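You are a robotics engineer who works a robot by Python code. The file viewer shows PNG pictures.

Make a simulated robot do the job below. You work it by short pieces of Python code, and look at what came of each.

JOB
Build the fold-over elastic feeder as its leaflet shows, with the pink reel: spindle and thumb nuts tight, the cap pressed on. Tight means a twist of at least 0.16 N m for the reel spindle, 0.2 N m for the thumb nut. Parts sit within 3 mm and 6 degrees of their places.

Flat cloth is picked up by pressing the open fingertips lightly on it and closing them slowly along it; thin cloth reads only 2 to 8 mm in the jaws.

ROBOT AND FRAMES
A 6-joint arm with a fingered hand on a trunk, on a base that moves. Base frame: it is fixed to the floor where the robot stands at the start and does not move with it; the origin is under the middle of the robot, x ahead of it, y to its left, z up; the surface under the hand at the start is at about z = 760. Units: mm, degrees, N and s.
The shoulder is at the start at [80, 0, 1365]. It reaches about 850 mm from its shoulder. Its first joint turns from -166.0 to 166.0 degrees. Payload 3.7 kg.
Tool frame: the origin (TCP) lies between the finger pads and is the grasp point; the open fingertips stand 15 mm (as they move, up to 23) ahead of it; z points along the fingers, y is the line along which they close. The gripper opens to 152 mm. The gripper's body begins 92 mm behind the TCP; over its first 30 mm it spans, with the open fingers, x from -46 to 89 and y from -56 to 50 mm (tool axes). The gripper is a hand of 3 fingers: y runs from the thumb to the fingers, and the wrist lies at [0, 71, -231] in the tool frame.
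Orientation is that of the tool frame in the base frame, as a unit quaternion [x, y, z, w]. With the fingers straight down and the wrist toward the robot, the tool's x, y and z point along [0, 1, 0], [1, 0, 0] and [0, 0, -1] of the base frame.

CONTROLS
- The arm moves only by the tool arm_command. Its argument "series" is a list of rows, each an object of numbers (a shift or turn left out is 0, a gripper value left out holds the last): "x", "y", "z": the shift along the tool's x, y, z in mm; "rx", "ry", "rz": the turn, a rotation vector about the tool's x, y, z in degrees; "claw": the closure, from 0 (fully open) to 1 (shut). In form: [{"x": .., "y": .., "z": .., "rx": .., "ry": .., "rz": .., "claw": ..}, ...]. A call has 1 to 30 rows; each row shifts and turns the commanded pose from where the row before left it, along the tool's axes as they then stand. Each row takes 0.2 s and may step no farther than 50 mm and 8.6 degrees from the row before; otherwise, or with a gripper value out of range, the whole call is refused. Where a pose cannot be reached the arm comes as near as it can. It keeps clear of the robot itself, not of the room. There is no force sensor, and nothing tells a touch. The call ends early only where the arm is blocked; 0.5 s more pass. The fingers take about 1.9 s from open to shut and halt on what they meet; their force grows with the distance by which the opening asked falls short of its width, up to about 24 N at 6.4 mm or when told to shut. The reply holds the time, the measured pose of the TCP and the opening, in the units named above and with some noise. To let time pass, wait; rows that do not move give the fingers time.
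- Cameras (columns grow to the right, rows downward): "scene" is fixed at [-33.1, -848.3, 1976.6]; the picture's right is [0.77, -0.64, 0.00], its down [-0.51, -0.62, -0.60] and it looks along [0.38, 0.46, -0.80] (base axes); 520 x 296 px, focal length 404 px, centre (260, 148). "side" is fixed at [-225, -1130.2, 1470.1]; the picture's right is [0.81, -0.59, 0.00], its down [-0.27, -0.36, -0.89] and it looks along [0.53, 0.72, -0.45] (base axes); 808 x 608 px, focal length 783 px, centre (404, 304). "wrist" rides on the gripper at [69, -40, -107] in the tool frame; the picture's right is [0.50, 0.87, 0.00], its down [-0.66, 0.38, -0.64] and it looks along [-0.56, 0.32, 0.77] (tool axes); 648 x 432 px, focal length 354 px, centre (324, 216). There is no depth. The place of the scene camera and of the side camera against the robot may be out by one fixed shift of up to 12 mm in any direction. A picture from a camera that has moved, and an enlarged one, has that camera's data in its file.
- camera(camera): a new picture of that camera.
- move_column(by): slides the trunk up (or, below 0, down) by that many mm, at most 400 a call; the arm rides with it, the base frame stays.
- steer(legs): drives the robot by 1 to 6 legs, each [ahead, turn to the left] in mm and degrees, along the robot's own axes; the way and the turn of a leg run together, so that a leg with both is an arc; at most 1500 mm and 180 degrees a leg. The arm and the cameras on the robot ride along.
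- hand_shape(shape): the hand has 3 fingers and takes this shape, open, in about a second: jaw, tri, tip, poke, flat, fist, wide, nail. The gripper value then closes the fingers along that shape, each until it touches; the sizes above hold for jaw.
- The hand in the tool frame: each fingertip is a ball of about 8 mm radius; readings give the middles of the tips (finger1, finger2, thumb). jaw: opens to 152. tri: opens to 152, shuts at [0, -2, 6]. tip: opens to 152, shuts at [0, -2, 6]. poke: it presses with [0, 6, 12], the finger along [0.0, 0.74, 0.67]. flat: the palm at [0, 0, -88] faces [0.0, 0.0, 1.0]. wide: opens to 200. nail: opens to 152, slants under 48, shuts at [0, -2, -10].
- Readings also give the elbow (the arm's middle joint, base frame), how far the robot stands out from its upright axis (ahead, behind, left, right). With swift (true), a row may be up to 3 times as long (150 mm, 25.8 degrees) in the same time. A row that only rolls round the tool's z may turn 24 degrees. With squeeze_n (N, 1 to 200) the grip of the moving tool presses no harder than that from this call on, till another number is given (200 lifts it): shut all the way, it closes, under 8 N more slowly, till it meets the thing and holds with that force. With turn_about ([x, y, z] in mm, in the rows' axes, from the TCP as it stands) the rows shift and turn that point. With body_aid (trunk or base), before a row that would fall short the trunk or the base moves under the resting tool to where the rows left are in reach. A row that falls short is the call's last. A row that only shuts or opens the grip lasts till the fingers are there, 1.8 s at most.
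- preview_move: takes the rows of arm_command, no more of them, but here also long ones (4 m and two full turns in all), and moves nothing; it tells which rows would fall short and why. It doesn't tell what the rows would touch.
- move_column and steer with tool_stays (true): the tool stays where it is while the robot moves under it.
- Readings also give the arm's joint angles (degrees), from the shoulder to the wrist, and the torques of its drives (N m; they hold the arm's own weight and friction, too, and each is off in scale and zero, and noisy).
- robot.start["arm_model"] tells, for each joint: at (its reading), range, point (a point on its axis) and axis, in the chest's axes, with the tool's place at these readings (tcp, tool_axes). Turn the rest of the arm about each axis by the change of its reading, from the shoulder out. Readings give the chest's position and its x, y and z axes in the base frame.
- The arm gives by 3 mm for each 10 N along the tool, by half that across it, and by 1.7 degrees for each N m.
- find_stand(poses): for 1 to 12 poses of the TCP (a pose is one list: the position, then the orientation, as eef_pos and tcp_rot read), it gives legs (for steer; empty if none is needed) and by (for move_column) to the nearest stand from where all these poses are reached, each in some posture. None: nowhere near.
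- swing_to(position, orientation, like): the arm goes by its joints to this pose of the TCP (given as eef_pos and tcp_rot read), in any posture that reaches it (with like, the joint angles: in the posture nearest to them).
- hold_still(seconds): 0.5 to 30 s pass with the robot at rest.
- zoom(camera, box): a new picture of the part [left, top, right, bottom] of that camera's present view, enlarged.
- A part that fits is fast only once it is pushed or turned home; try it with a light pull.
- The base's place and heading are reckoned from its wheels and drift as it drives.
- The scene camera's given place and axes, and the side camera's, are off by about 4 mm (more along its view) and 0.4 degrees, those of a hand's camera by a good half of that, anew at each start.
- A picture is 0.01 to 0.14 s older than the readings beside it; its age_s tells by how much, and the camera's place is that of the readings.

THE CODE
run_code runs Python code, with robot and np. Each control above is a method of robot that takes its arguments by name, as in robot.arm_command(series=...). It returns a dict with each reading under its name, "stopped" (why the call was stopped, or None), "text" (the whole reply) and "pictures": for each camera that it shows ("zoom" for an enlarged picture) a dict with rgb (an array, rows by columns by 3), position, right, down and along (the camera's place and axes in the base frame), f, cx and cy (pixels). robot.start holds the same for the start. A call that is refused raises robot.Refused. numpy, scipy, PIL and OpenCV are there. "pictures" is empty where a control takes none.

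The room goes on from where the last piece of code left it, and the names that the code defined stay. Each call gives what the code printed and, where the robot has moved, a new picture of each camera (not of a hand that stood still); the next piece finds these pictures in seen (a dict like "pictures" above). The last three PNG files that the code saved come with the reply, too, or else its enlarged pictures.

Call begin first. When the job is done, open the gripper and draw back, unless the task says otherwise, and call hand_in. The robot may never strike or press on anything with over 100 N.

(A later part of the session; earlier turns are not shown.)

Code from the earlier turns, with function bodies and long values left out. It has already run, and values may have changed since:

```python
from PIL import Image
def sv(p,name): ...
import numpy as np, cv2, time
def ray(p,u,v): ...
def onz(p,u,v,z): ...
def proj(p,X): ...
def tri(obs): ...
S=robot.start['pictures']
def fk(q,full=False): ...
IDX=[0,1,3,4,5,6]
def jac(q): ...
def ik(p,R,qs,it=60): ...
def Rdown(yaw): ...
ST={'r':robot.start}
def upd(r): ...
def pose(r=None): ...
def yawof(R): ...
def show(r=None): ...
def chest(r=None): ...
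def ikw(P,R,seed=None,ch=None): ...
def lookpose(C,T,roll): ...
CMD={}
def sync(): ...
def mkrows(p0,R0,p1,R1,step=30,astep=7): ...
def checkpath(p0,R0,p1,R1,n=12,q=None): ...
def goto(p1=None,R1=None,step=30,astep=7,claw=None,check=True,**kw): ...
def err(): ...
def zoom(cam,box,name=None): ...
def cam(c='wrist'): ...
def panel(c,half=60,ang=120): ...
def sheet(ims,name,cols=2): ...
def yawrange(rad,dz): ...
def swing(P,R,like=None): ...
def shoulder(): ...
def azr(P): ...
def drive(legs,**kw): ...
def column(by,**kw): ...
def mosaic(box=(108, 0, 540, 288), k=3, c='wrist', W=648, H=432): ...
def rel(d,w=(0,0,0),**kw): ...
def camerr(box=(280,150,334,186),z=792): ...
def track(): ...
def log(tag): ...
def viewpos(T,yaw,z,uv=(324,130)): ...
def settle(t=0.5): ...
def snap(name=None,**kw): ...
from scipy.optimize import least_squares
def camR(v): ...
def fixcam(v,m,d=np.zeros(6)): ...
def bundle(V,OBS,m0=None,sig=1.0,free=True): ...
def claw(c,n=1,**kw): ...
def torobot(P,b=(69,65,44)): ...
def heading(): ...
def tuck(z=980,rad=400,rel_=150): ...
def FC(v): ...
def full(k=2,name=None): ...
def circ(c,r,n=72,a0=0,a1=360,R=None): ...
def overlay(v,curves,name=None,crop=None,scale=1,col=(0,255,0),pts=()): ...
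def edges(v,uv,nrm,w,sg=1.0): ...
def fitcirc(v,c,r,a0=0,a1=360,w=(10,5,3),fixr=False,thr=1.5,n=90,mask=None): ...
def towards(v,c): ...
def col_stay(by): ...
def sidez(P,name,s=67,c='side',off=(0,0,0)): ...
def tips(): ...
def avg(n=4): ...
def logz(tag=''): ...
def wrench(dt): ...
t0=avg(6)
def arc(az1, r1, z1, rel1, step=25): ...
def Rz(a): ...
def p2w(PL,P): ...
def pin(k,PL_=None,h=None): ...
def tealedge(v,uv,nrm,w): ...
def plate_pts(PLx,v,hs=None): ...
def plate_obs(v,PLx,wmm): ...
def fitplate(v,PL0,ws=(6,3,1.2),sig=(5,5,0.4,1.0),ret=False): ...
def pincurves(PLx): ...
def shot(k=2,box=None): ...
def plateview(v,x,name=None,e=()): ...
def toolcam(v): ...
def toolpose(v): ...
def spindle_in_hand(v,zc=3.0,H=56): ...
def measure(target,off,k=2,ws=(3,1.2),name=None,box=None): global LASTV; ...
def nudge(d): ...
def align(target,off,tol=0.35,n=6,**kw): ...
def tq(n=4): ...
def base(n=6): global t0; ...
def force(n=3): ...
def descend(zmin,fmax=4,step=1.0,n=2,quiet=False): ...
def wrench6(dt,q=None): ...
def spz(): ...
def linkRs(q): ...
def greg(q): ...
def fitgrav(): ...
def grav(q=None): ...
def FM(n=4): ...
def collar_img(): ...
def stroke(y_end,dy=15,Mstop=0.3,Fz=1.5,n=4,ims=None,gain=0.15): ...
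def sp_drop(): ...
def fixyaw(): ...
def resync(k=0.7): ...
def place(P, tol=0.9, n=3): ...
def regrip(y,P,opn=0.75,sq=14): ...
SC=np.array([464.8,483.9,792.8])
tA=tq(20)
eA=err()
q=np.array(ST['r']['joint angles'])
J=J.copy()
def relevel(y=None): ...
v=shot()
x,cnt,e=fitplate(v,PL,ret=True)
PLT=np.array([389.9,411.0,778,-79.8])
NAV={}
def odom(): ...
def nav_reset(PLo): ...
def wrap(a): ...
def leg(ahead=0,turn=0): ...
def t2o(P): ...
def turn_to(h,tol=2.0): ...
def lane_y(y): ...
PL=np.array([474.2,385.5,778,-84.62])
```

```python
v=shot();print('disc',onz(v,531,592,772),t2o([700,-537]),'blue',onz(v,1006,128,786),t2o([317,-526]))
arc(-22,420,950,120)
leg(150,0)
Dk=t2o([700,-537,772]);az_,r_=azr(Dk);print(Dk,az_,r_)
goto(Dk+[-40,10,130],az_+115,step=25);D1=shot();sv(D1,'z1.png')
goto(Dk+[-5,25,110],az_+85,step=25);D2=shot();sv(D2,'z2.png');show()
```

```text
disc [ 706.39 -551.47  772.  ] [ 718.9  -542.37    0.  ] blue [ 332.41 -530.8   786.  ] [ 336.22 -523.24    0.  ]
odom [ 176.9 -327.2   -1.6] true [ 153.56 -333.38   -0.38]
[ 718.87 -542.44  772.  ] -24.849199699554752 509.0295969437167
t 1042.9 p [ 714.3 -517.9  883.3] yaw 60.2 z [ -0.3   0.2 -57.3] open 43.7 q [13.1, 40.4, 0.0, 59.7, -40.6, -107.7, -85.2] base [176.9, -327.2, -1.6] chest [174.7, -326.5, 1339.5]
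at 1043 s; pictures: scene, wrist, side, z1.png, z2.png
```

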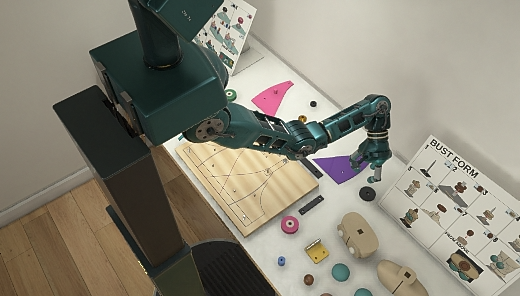

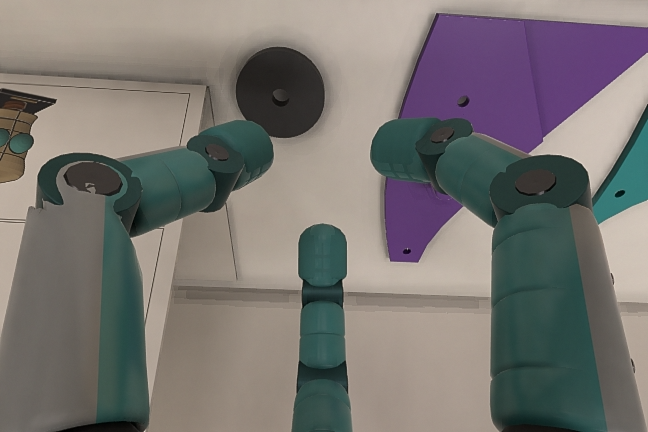

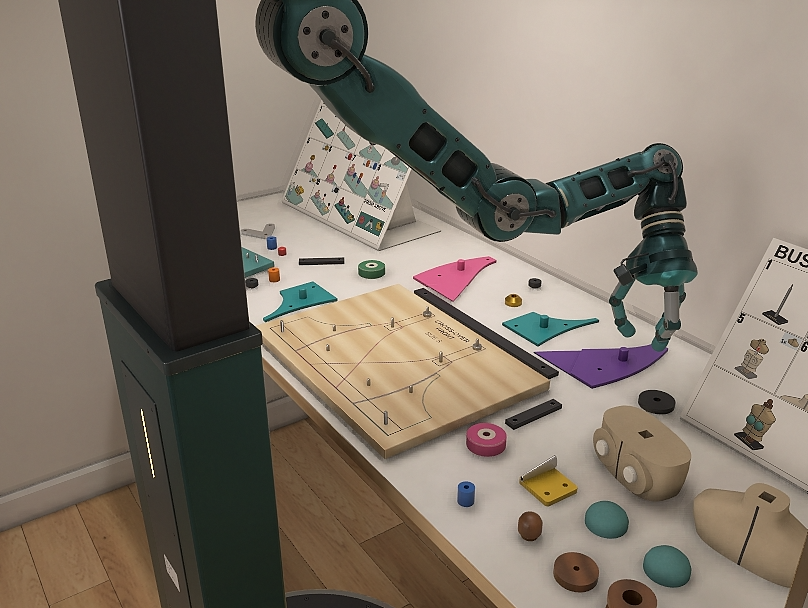

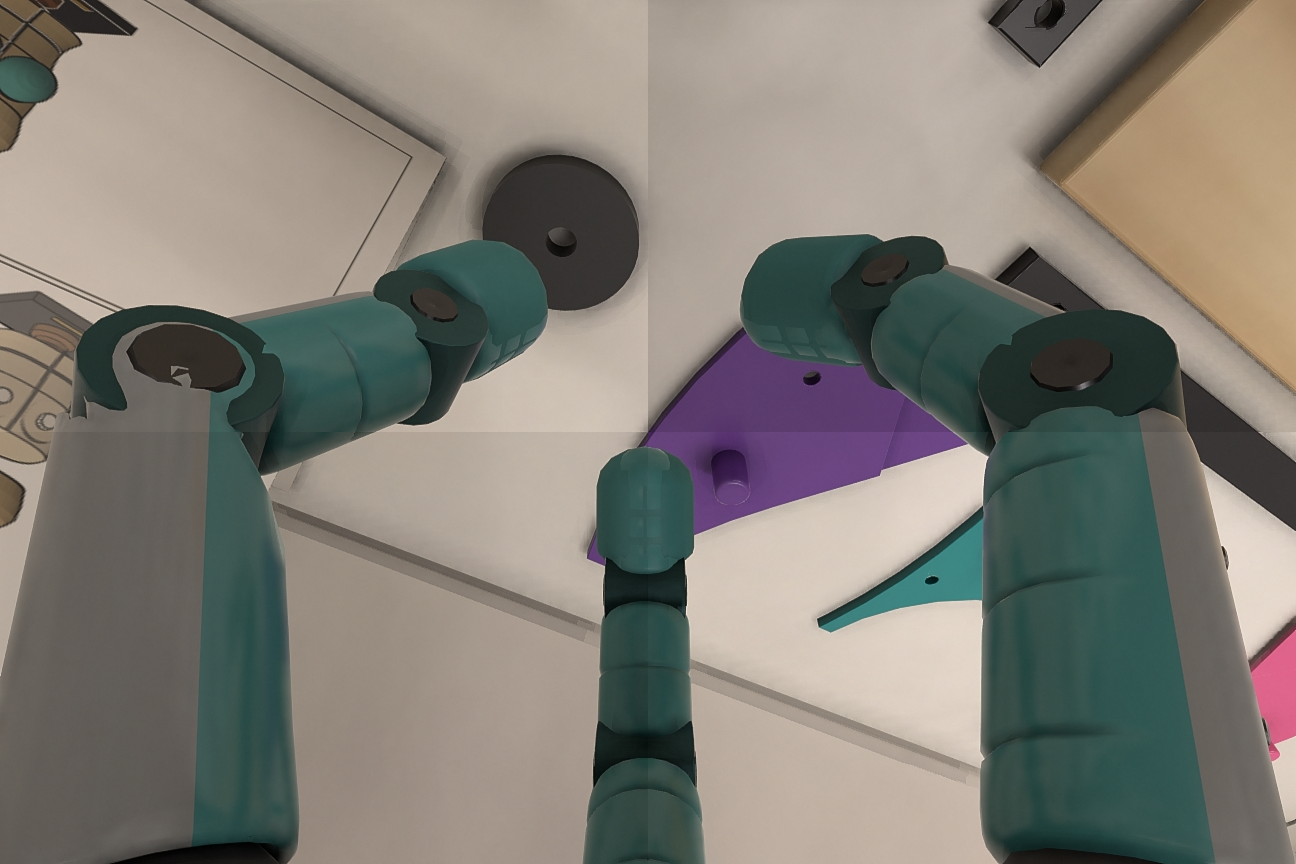

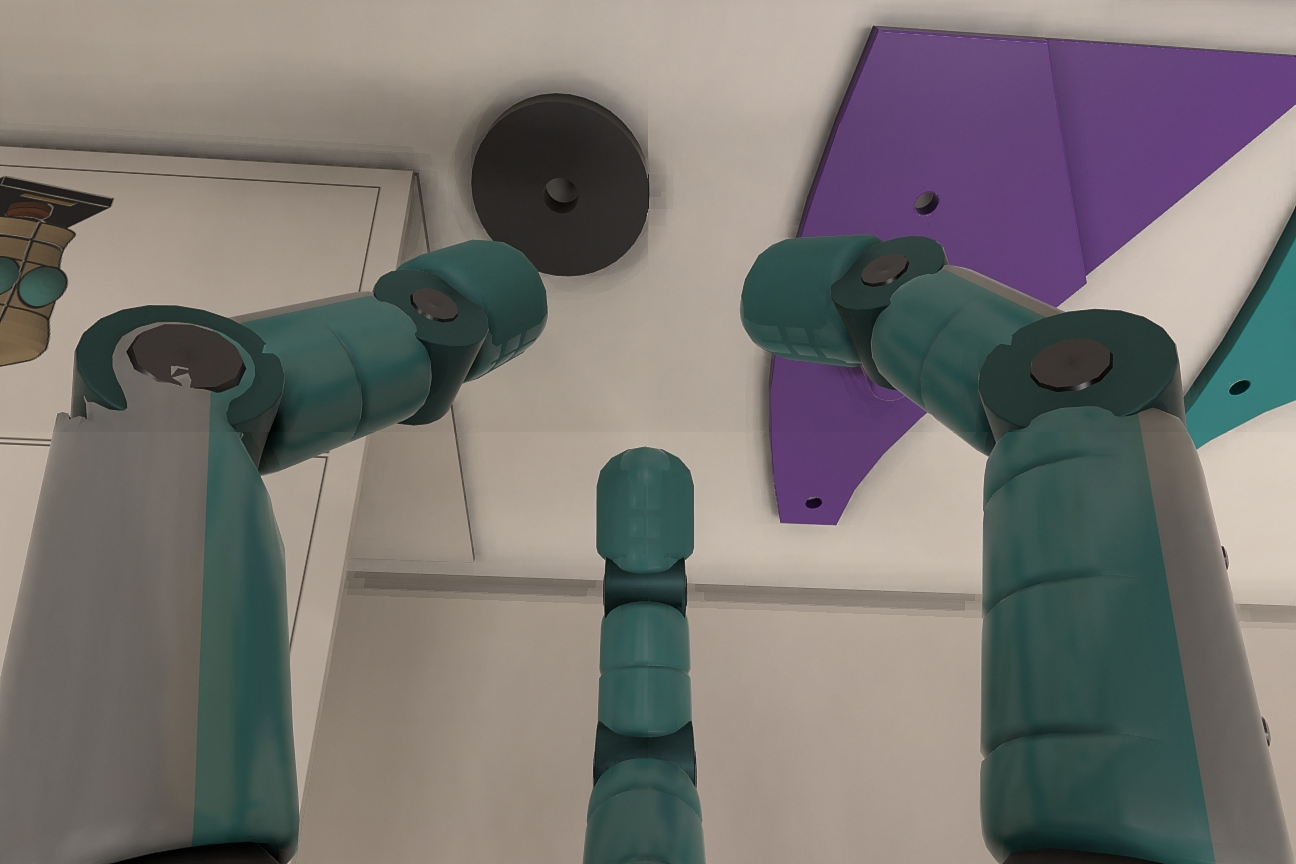

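```python
def fitcirc(v,c,r,a0=0,a1=360,w=(10,5,3),fixr=False,thr=1.0,n=90,mask=None,fs=0.25):
    c=np.array(c,float)
    for ww in w:
        P=circ(c,r,n,a0,a1);uv=proj(v,P);tg=proj(v,circ(c,r,n,a0+.5,a1+.5))-uv;nr=np.c_[tg[:,1],-tg[:,0]];nr/=np.linalg.norm(nr,axis=1)[:,None]
        e,s=edges(v,uv,nr,ww);k=s>thr
        if mask is not None: k&=mask(e)
        Q=np.array([onz(v,*u,c[2])[:2] for u in e[k]])
        f=lambda x:(np.linalg.norm(Q-x[:2],axis=1)-(r if fixr else x[2]))
        so=least_squares(f,[c[0],c[1],r],loss='cauchy',f_scale=fs*max(1,ww/4))
        c[:2]=so.x[:2]
        if not fixr: r=so.x[2]
    return c,round(float(r),2),round(float(np.mean(abs(so.fun)<0.25)*k.mean()),2),e[k]
def crop(v,P,s,curves=(),size=500,gam=1.0,pts=()):
    uv=proj(v,P);sc=v['f']/np.linalg.norm(np.array(P)-v['position']);s=s*sc
    vv=dict(v)
    if gam!=1: vv['rgb']=(255*(v['rgb']/255.)**gam).astype(np.uint8)
    return overlay(vv,curves,crop=(uv[0]-s,uv[1]-s,uv[0]+s,uv[1]+s),scale=size/2/s,pts=pts).resize((size,size))
print(tri([(D1,561,242),(D2,561,195)]),'corner',tri([(D1,445,157),(D2,412,171)]))
ims=[]
for v,uv in ((D1,(561,242)),(D2,(561,195))):
    c0=onz(v,*uv,770);a=towards(v,c0);c,r,q,e=fitcirc(v,c0,26,a+80,a+280);ch,rh,qh,e=fitcirc(v,c0,5.5,w=(4,3));print(c,r,q,ch,rh,qh)
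    ims.append(crop(v,c,36,[circ(c,r),circ(c-[0,0,8],r),circ(ch,rh),circ(ch-[0,0,8],rh)],600,.6))
sheet(ims,'z1.png')
sidez([700,-537,778],'z2.png',s=40)
```

```text
(array([ 720.77, -545.03,  771.75]), [0.52, 0.52]) corner (array([ 714.75, -591.41,  768.2 ]), [0.45, 0.45])
[ 722.28 -544.77  770.  ] 28.05 0.62 [ 722.23 -544.78  770.  ] 5.62 0.94
[ 721.15 -545.06  770.  ] 28.03 0.83 [ 721.18 -545.09  770.  ] 5.61 0.91
at 1043 s; pictures: z1.png, z2.png
```

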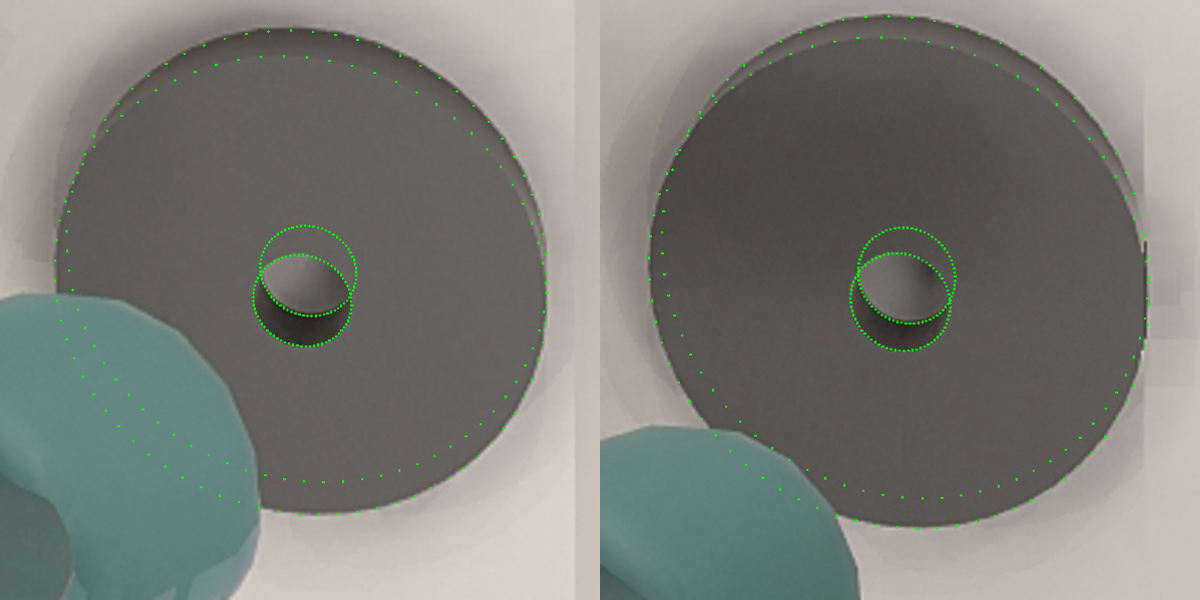

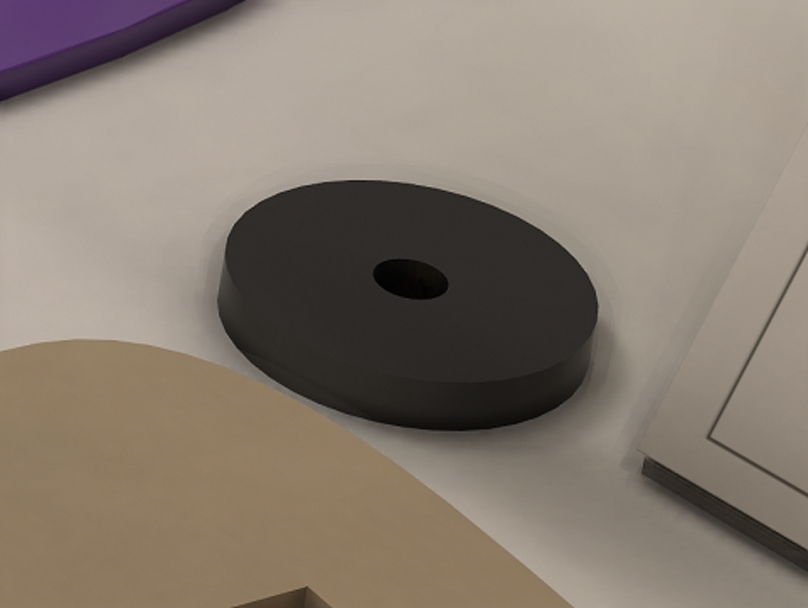

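```python
def colride(by):
    p=CMD['p'].copy();R=CMD['R'];c0=ST['r']['chest position'][2]
    upd(robot.move_column(by=by));settle();CMD['p']=p+[0,0,ST['r']['chest position'][2]-c0];resync(0.5)
def opn(w): return claw(1-w/152.)
DK=np.array([721.5,-544.9,0])
opn(72);goto(DK+[0,0,880],54);relevel();colride(-75);goto(DK+[0,0,790],step=6);settle()
v=shot(3,(216,72,432,216));c0=np.r_[DK[:2],770];a=towards(v,c0);c,r,q,e=fitcirc(v,c0,5.6,w=(10,5,3),fixr=True);p,R=toolpose(v);print(c,q,c-p)
nudge(np.r_[(c-p)[:2],0]);goto(np.r_[CMD['p'][:2],781]);base();descend(772,1.8,n=3);show()
sidez([700,-537,790],'z2.png',s=60)
```

```text
[ 721.42 -545.37  770.  ] 1.0 [ -0.38   0.36 -18.07]
z 780.0 meas 781.0 F [0.03 0.18 0.62]
z 779.0 meas 778.6 F [-0.05 -0.06 -0.08]
z 778.0 meas 776.7 F [-0.12 -0.03  0.11]
z 777.0 meas 777.2 F [ 0.12 -0.02  0.19]
z 776.0 meas 776.7 F [ 0.04 -0.31  0.11]
z 775.0 meas 777.2 F [-0.7   0.28  3.57]
t 1066.6 p [ 721.4 -546.   777.2] yaw 53.9 z [ -0.1   0.1 -57.3] open 72.2 q [16.0, 47.2, 0.0, 38.9, -38.0, -98.7, -73.3] base [176.9, -327.2, -1.6] chest [174.2, -325.9, 1264.8]
at 1067 s; pictures: scene, wrist, side, z2.png
```

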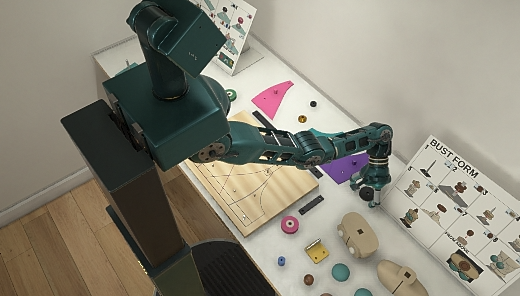

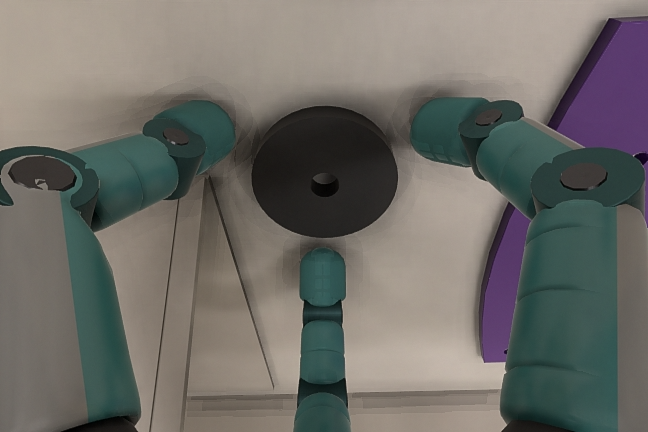

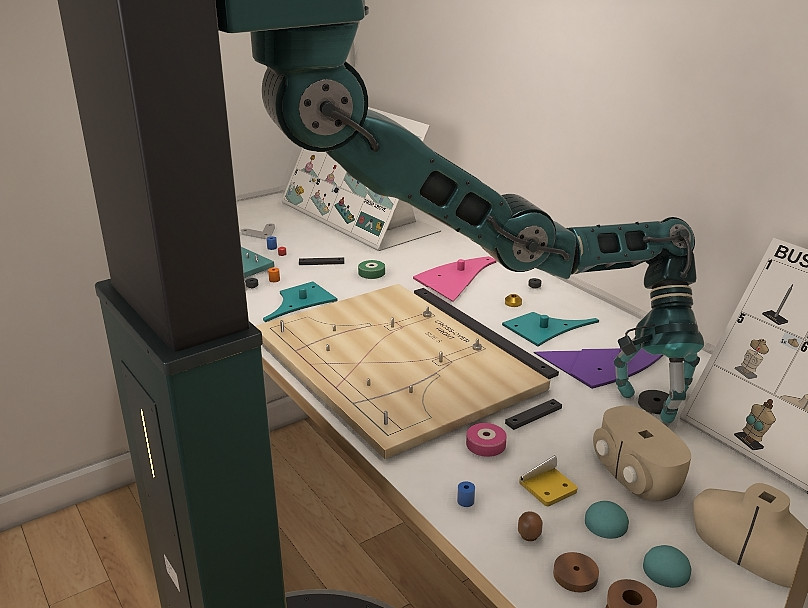

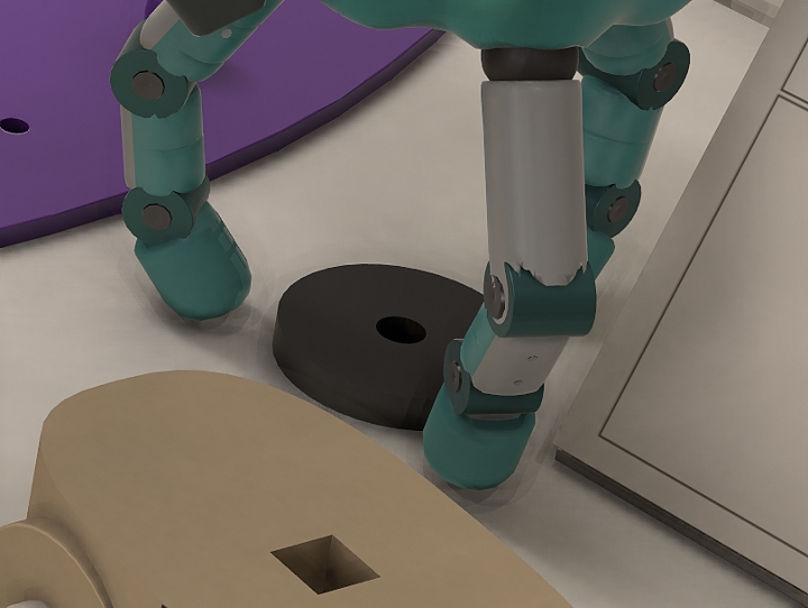

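```python
nudge([0,0,0.5]);claw(1.0,squeeze_n=6);settle();print(ST['r']['opening'],tips(),force())
claw(1.0,squeeze_n=11);settle();print(ST['r']['opening'],tips(),force())
ims=[Image.fromarray(zoom('wrist',[216,90,432,260])['rgb']).resize((648,510))]
goto(CMD['p']+[0,3,10],step=3,check=False);settle();print(ST['r']['opening'],tips(),force())
ims.append(Image.fromarray(zoom('wrist',[216,90,432,260])['rgb']).resize((648,510)));sheet(ims,'z1.png')
sidez([700,-537,790],'z2.png',s=60)
```

```text
52.9 [[ 28.   16.    5.7]
 [-28.7  16.3   5. ]
 [  0.3 -34.6   6.3]] [-0.19  0.45  2.01]
51.6 [[ 28.   16.    5.7]
 [-28.5  17.2   6.8]
 [ -0.6 -32.9   6.1]] [-0.17  0.06  0.43]
50.8 [[ 28.1  16.2   5.3]
 [-29.   15.5   6. ]
 [ -0.6 -32.9   6.1]] [-0.18  0.05 -0.  ]
at 1076 s; pictures: scene, wrist, side, z1.png, z2.png
```

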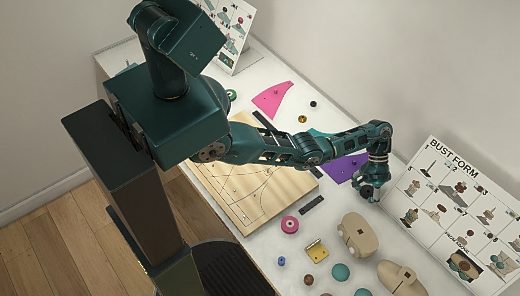

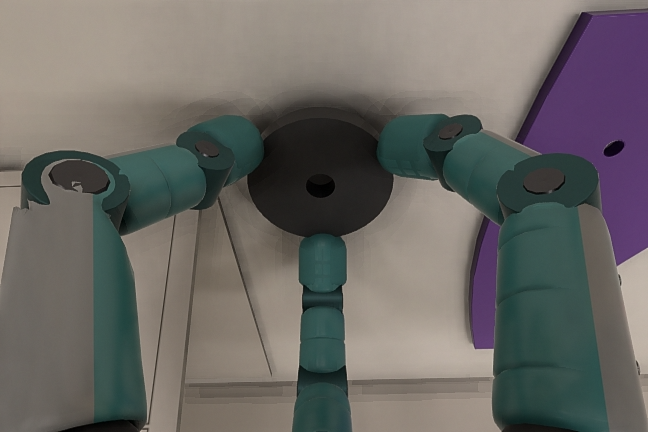

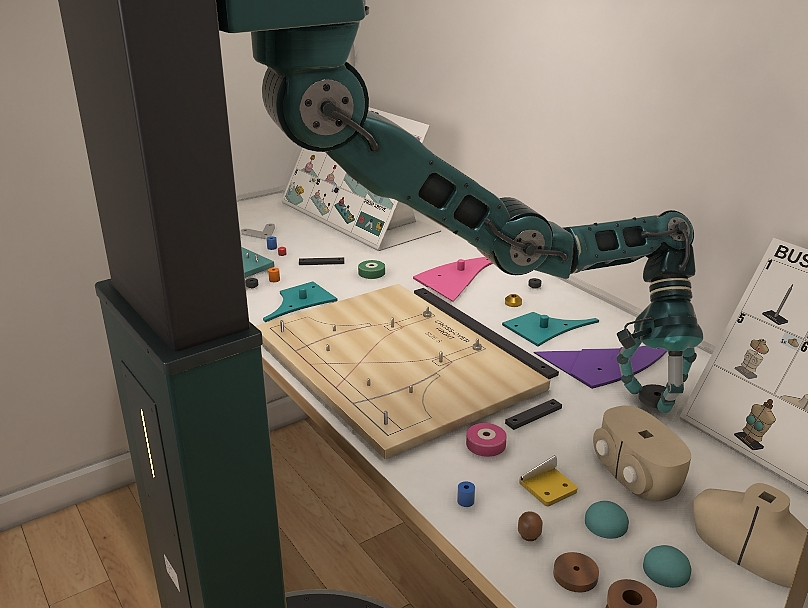

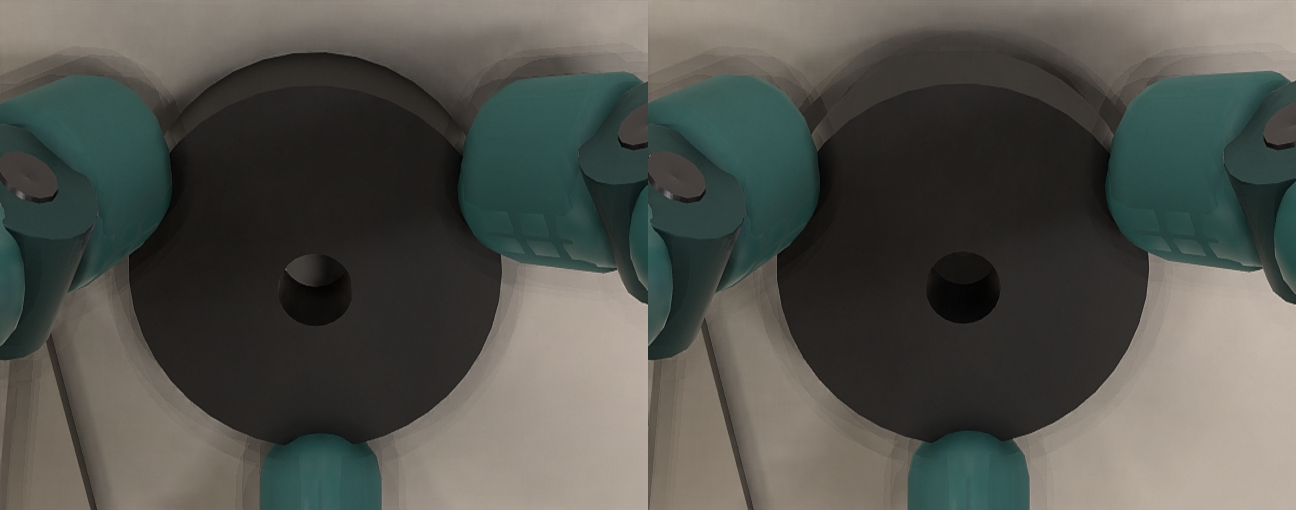

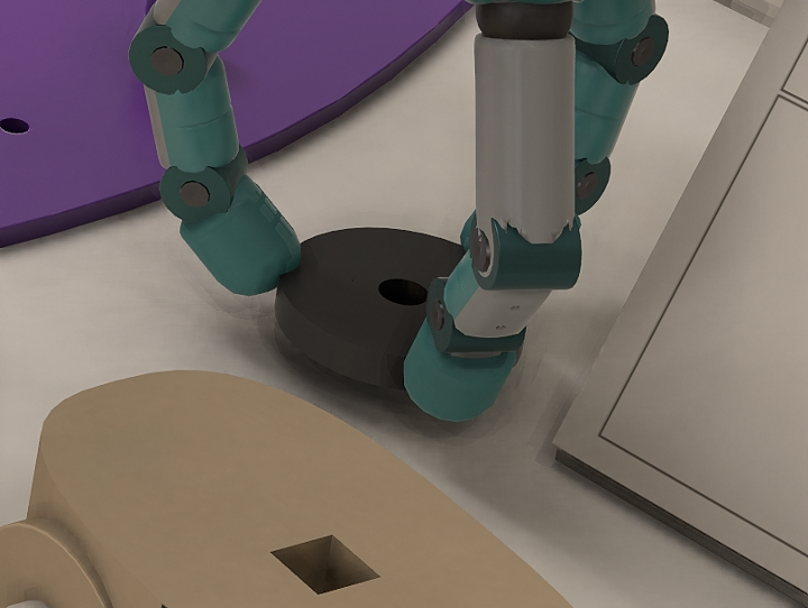

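```python
def inhand(zt,ro,rh,c0=(0,0),name=None,box=(216,72,432,288),k=4,w=(14,6,3)):
    t=toolcam(shot(k,(324-162,54,324+162,270) if ro>20 else (324-81,108,324+81,216)))
    ch,r2,q2,e=fitcirc(t,[c0[0],c0[1],zt],rh,w=w)
    c,r,q,e=fitcirc(t,ch,ro,w=(8,4,3),n=150)
    print('hole',ch,r2,q2,'outer',c,r,q)
    if name: crop(t,c,ro*1.4+4,[circ(c,r),circ(ch,r2)],600,.6).save(name)
    return ch,c,t
inhand(6.8,28,5.6)
upd(robot.hold_still(seconds=15))
for i in range(2):
    goto(CMD['p']+[0,15,8],step=20,check=False);goto(CMD['p']-[0,15,8],step=20,check=False)
inhand(6.8,28,5.6,name='z1.png');print(ST['r']['opening'])
```

```text
hole [-1.43 -0.22  6.8 ] 5.78 1.0 outer [-1.45 -0.29  6.8 ] 28.53 0.87
hole [-1.56 -0.23  6.8 ] 5.76 1.0 outer [-1.56 -0.3   6.8 ] 28.46 0.87
51.0
at 1096 s; pictures: scene, wrist, side, z1.png
```

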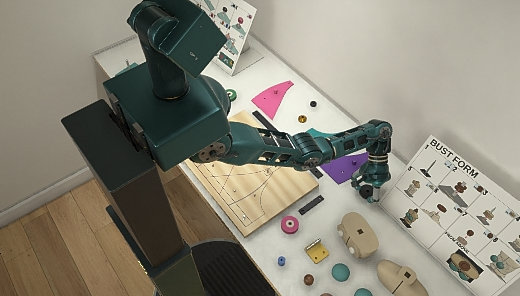

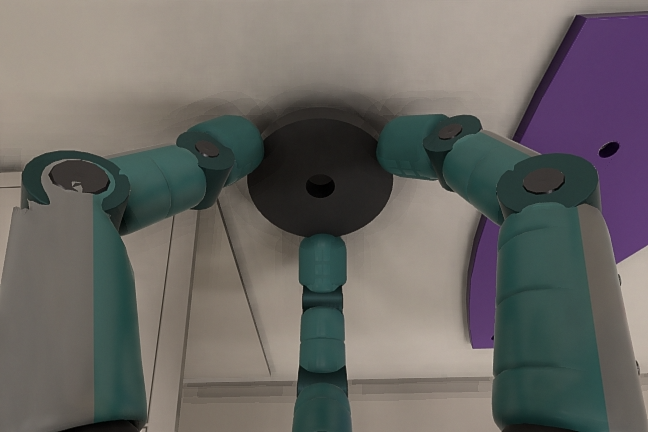

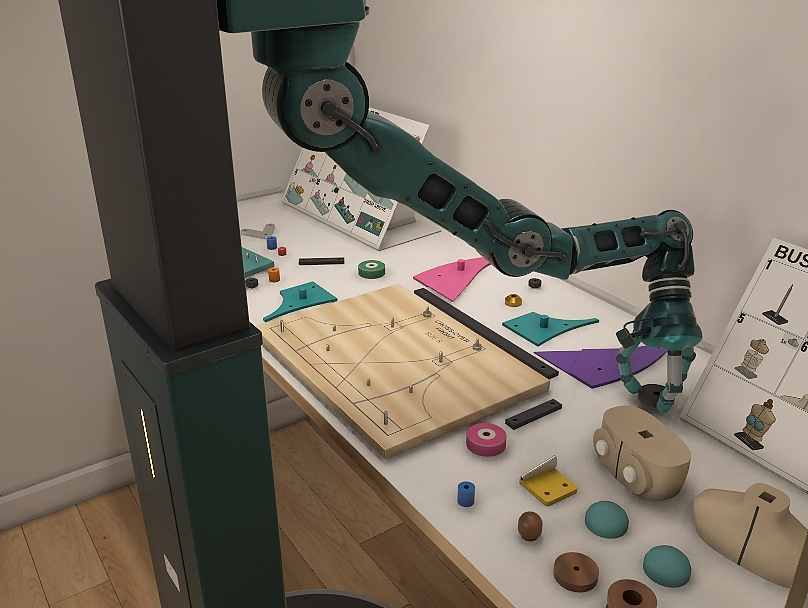

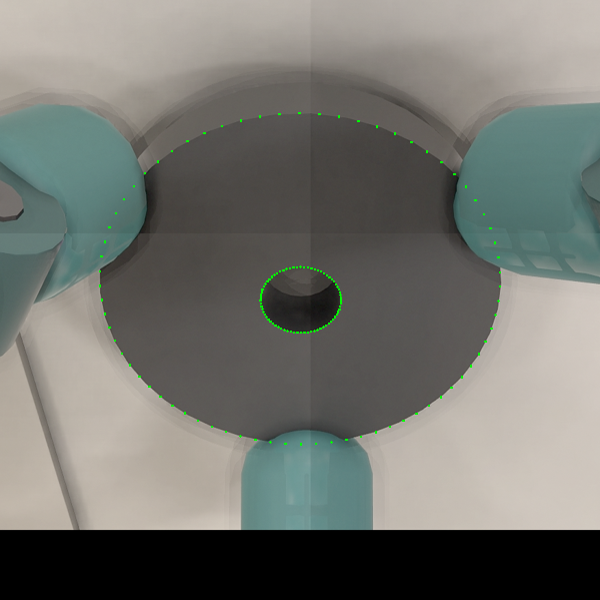

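```python
goto(CMD['p']+[-10,25,30],60,step=10)
colride(75);goto(CMD['p']+[-30,30,50],90,step=15)
arc(-20,460,930,135,step=20)
leg(-130,0)
arc(heading()-50,470,930,135,step=20)
turn_to(90)
lane_y(120)
print(ST['r']['opening'])
PL0=np.r_[t2o(PLT[:3]),PLT[3]+odom()[2]-NAV['T'][2]];print(PL0)
goto(pin('S',PL0,0)+[10,-70,135],azr(pin('S',PL0))[0]+125,step=20)
v=shot();plateview(v,PL0,'z1.png')
```

```text
odom [  47.6 -324.6   -1.5] true [  24.23 -333.55   -0.27]
odom [  43.8 -322.8   83.3] true [  20.39 -331.83   87.92]
odom [  45.9 -322.3   85.5] true [  22.44 -331.16   90.21]
odom [ 82.8 133.5  84.9] true [ 21.81 126.13  89.58]
0.0
[472.92 387.36 778.   -84.48]
at 1121 s; pictures: scene, wrist, side, z1.png
```

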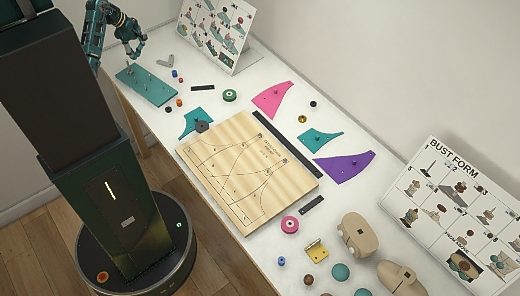

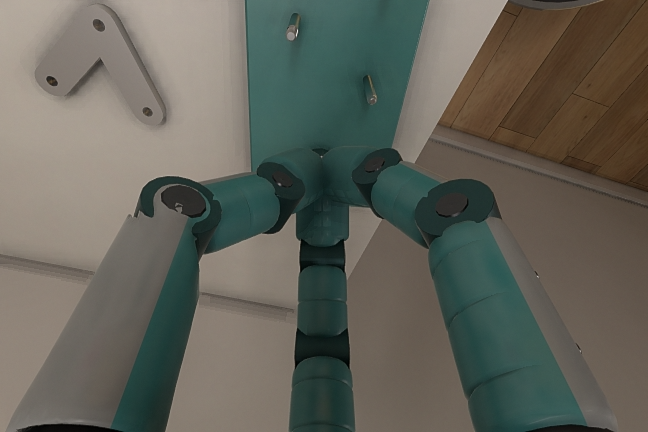

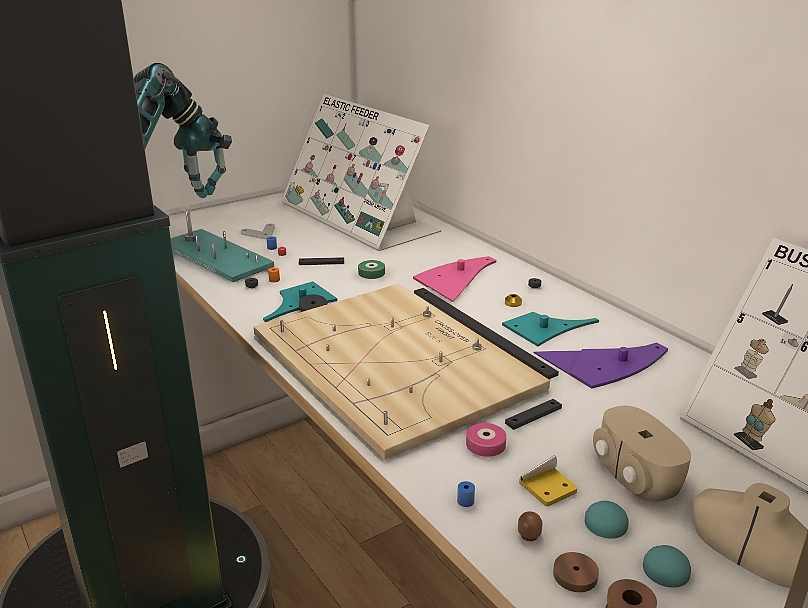

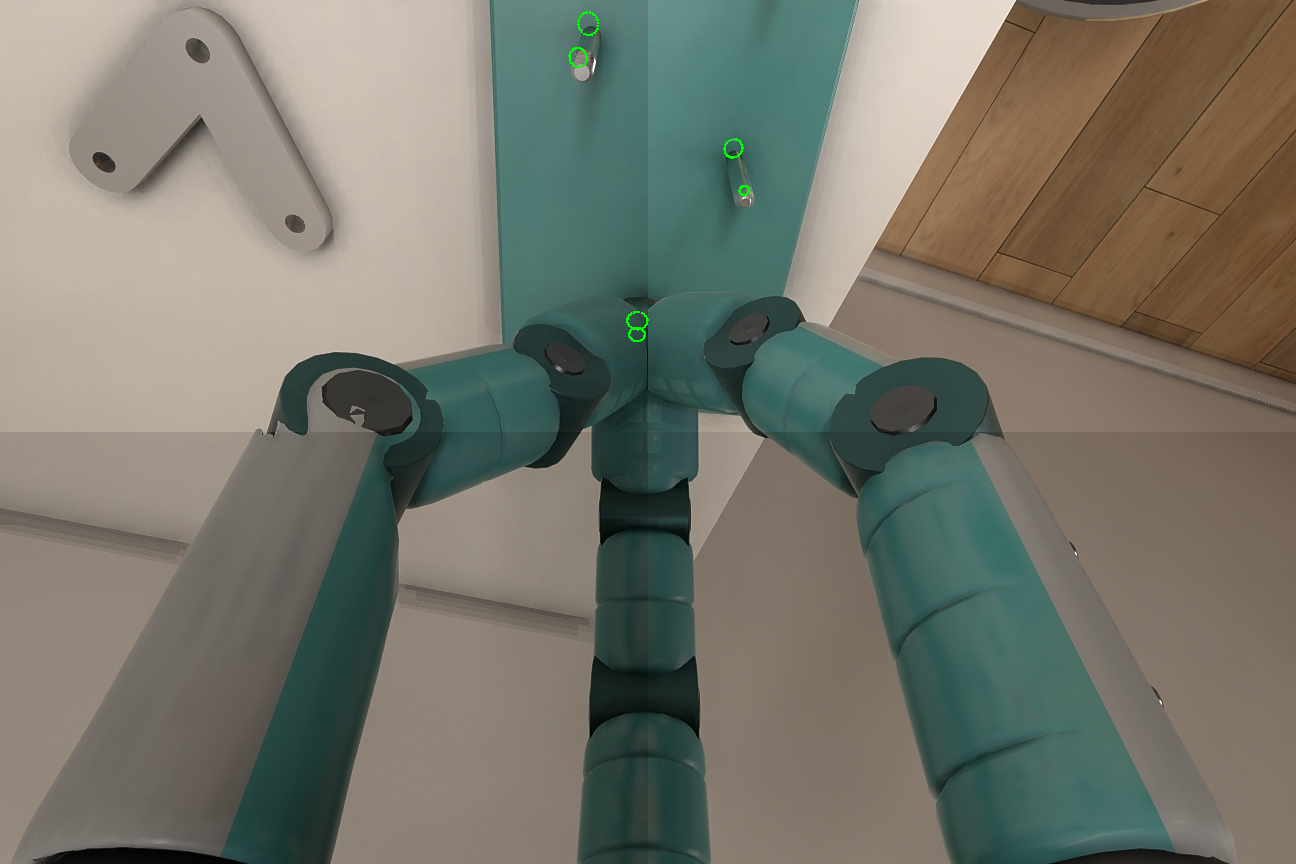

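```python
x,cnt=fitplate(v,PL0,ws=(10,4,1.2));print(x,cnt);PL=x.copy();PL[2]=778;nav_reset(PL)
a=zoom('side',[255,265,355,340]);b=Image.fromarray(S['side']['rgb']).crop((255,265,355,340)).resize((808,608),Image.BICUBIC)
sheet([Image.fromarray(a['rgb']),b],'z1.png')
G=onz(S['side'],312,301,786);print(G,t2o(G))
opn(110)
Go=t2o(G);az_,r_=azr(Go);print(az_,r_)
goto([Go[0]+30,Go[1]-20,920],az_+130,step=25);E1=shot();sv(E1,'z2.png')
```

```text
[471.64 390.41 777.63 -84.6 ] {(0, 1): 51, (0, -1): 48, (-1, 0): 11}
true pose [ 23.91 122.55  89.7 ]
[435.37  74.71 786.  ] [488.81  51.5  786.  ]
-22.293915975603703 432.3247253170604
at 1126 s; pictures: scene, wrist, side, z1.png, z2.png
```

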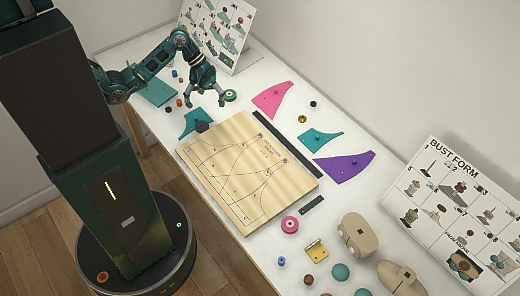

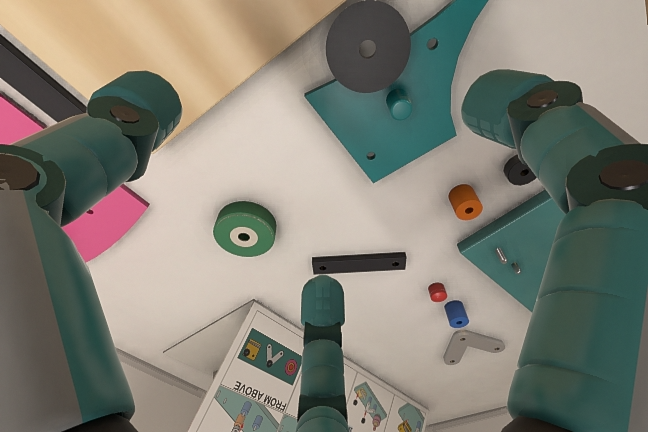

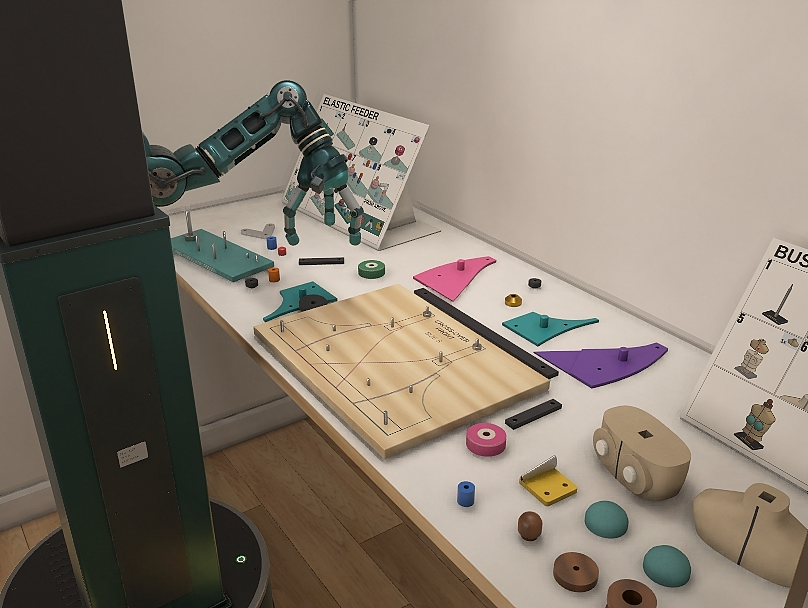

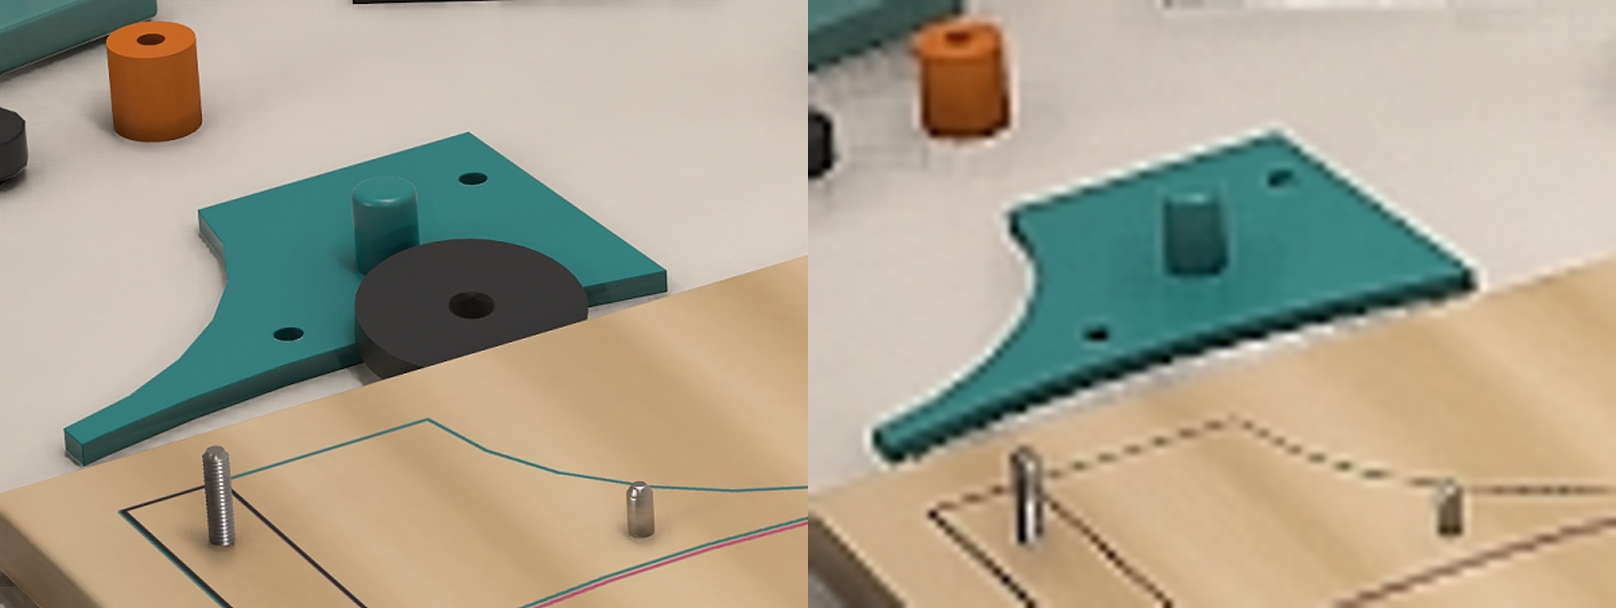

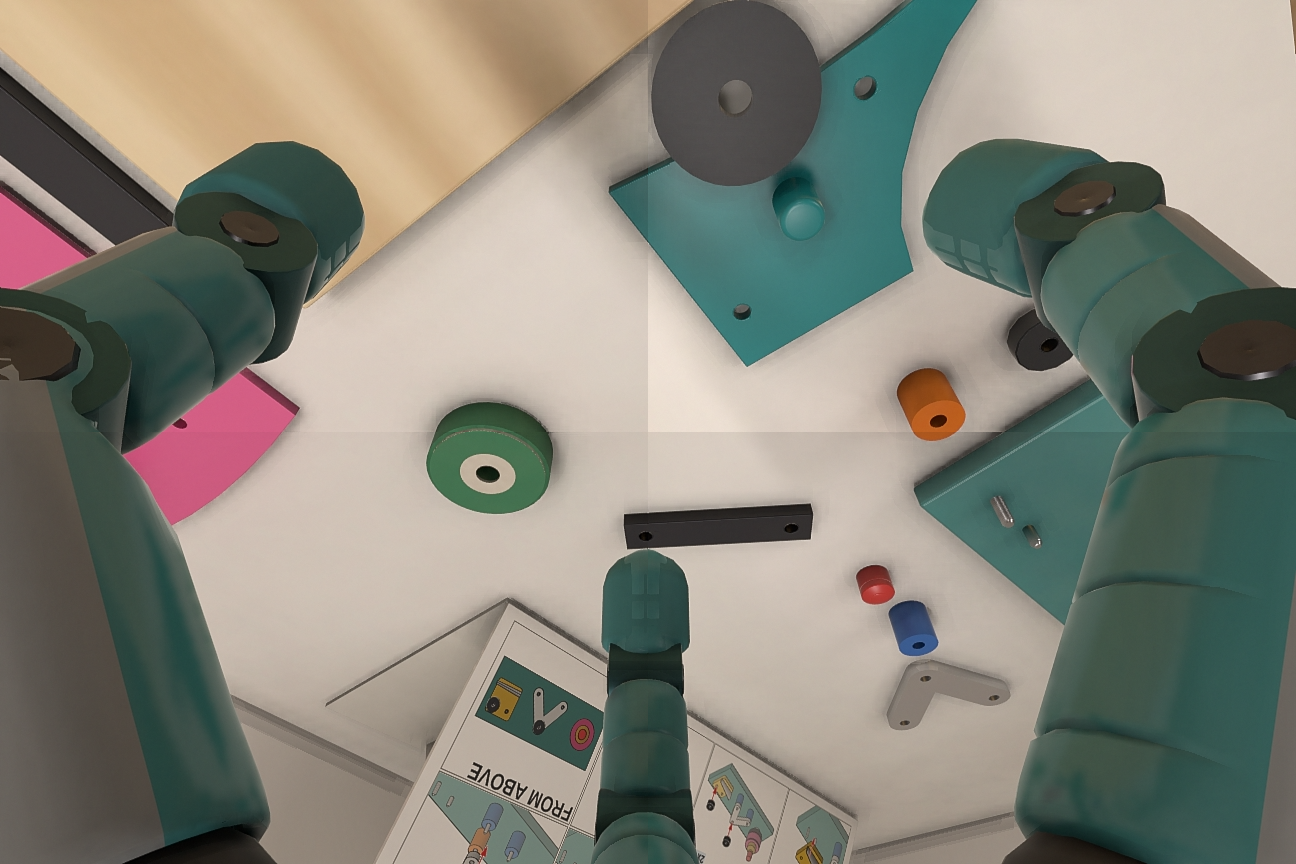

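```python
Gd=onz(E1,735,97,775);print(Gd)
goto([Gd[0]-10,Gd[1]-35,870],az_+110,step=25);E2=shot();sv(E2,'z1.png')
goto([Gd[0]+45,Gd[1]-10,870],az_+165,step=25);E3=shot();sv(E3,'z2.png');show()
```

```text
[487.74  42.43 775.  ]
t 1130.4 p [534.8  32.8 866.5] yaw 142.8 z [  0.1   0.4 -57.3] open 106.3 q [105.0, 21.4, 0.0, 90.1, -11.1, -73.2, -163.1] base [82.8, 133.6, 84.9] chest [81.9, 135.7, 1339.2]
at 1130 s; pictures: scene, wrist, side, z1.png, z2.png
```

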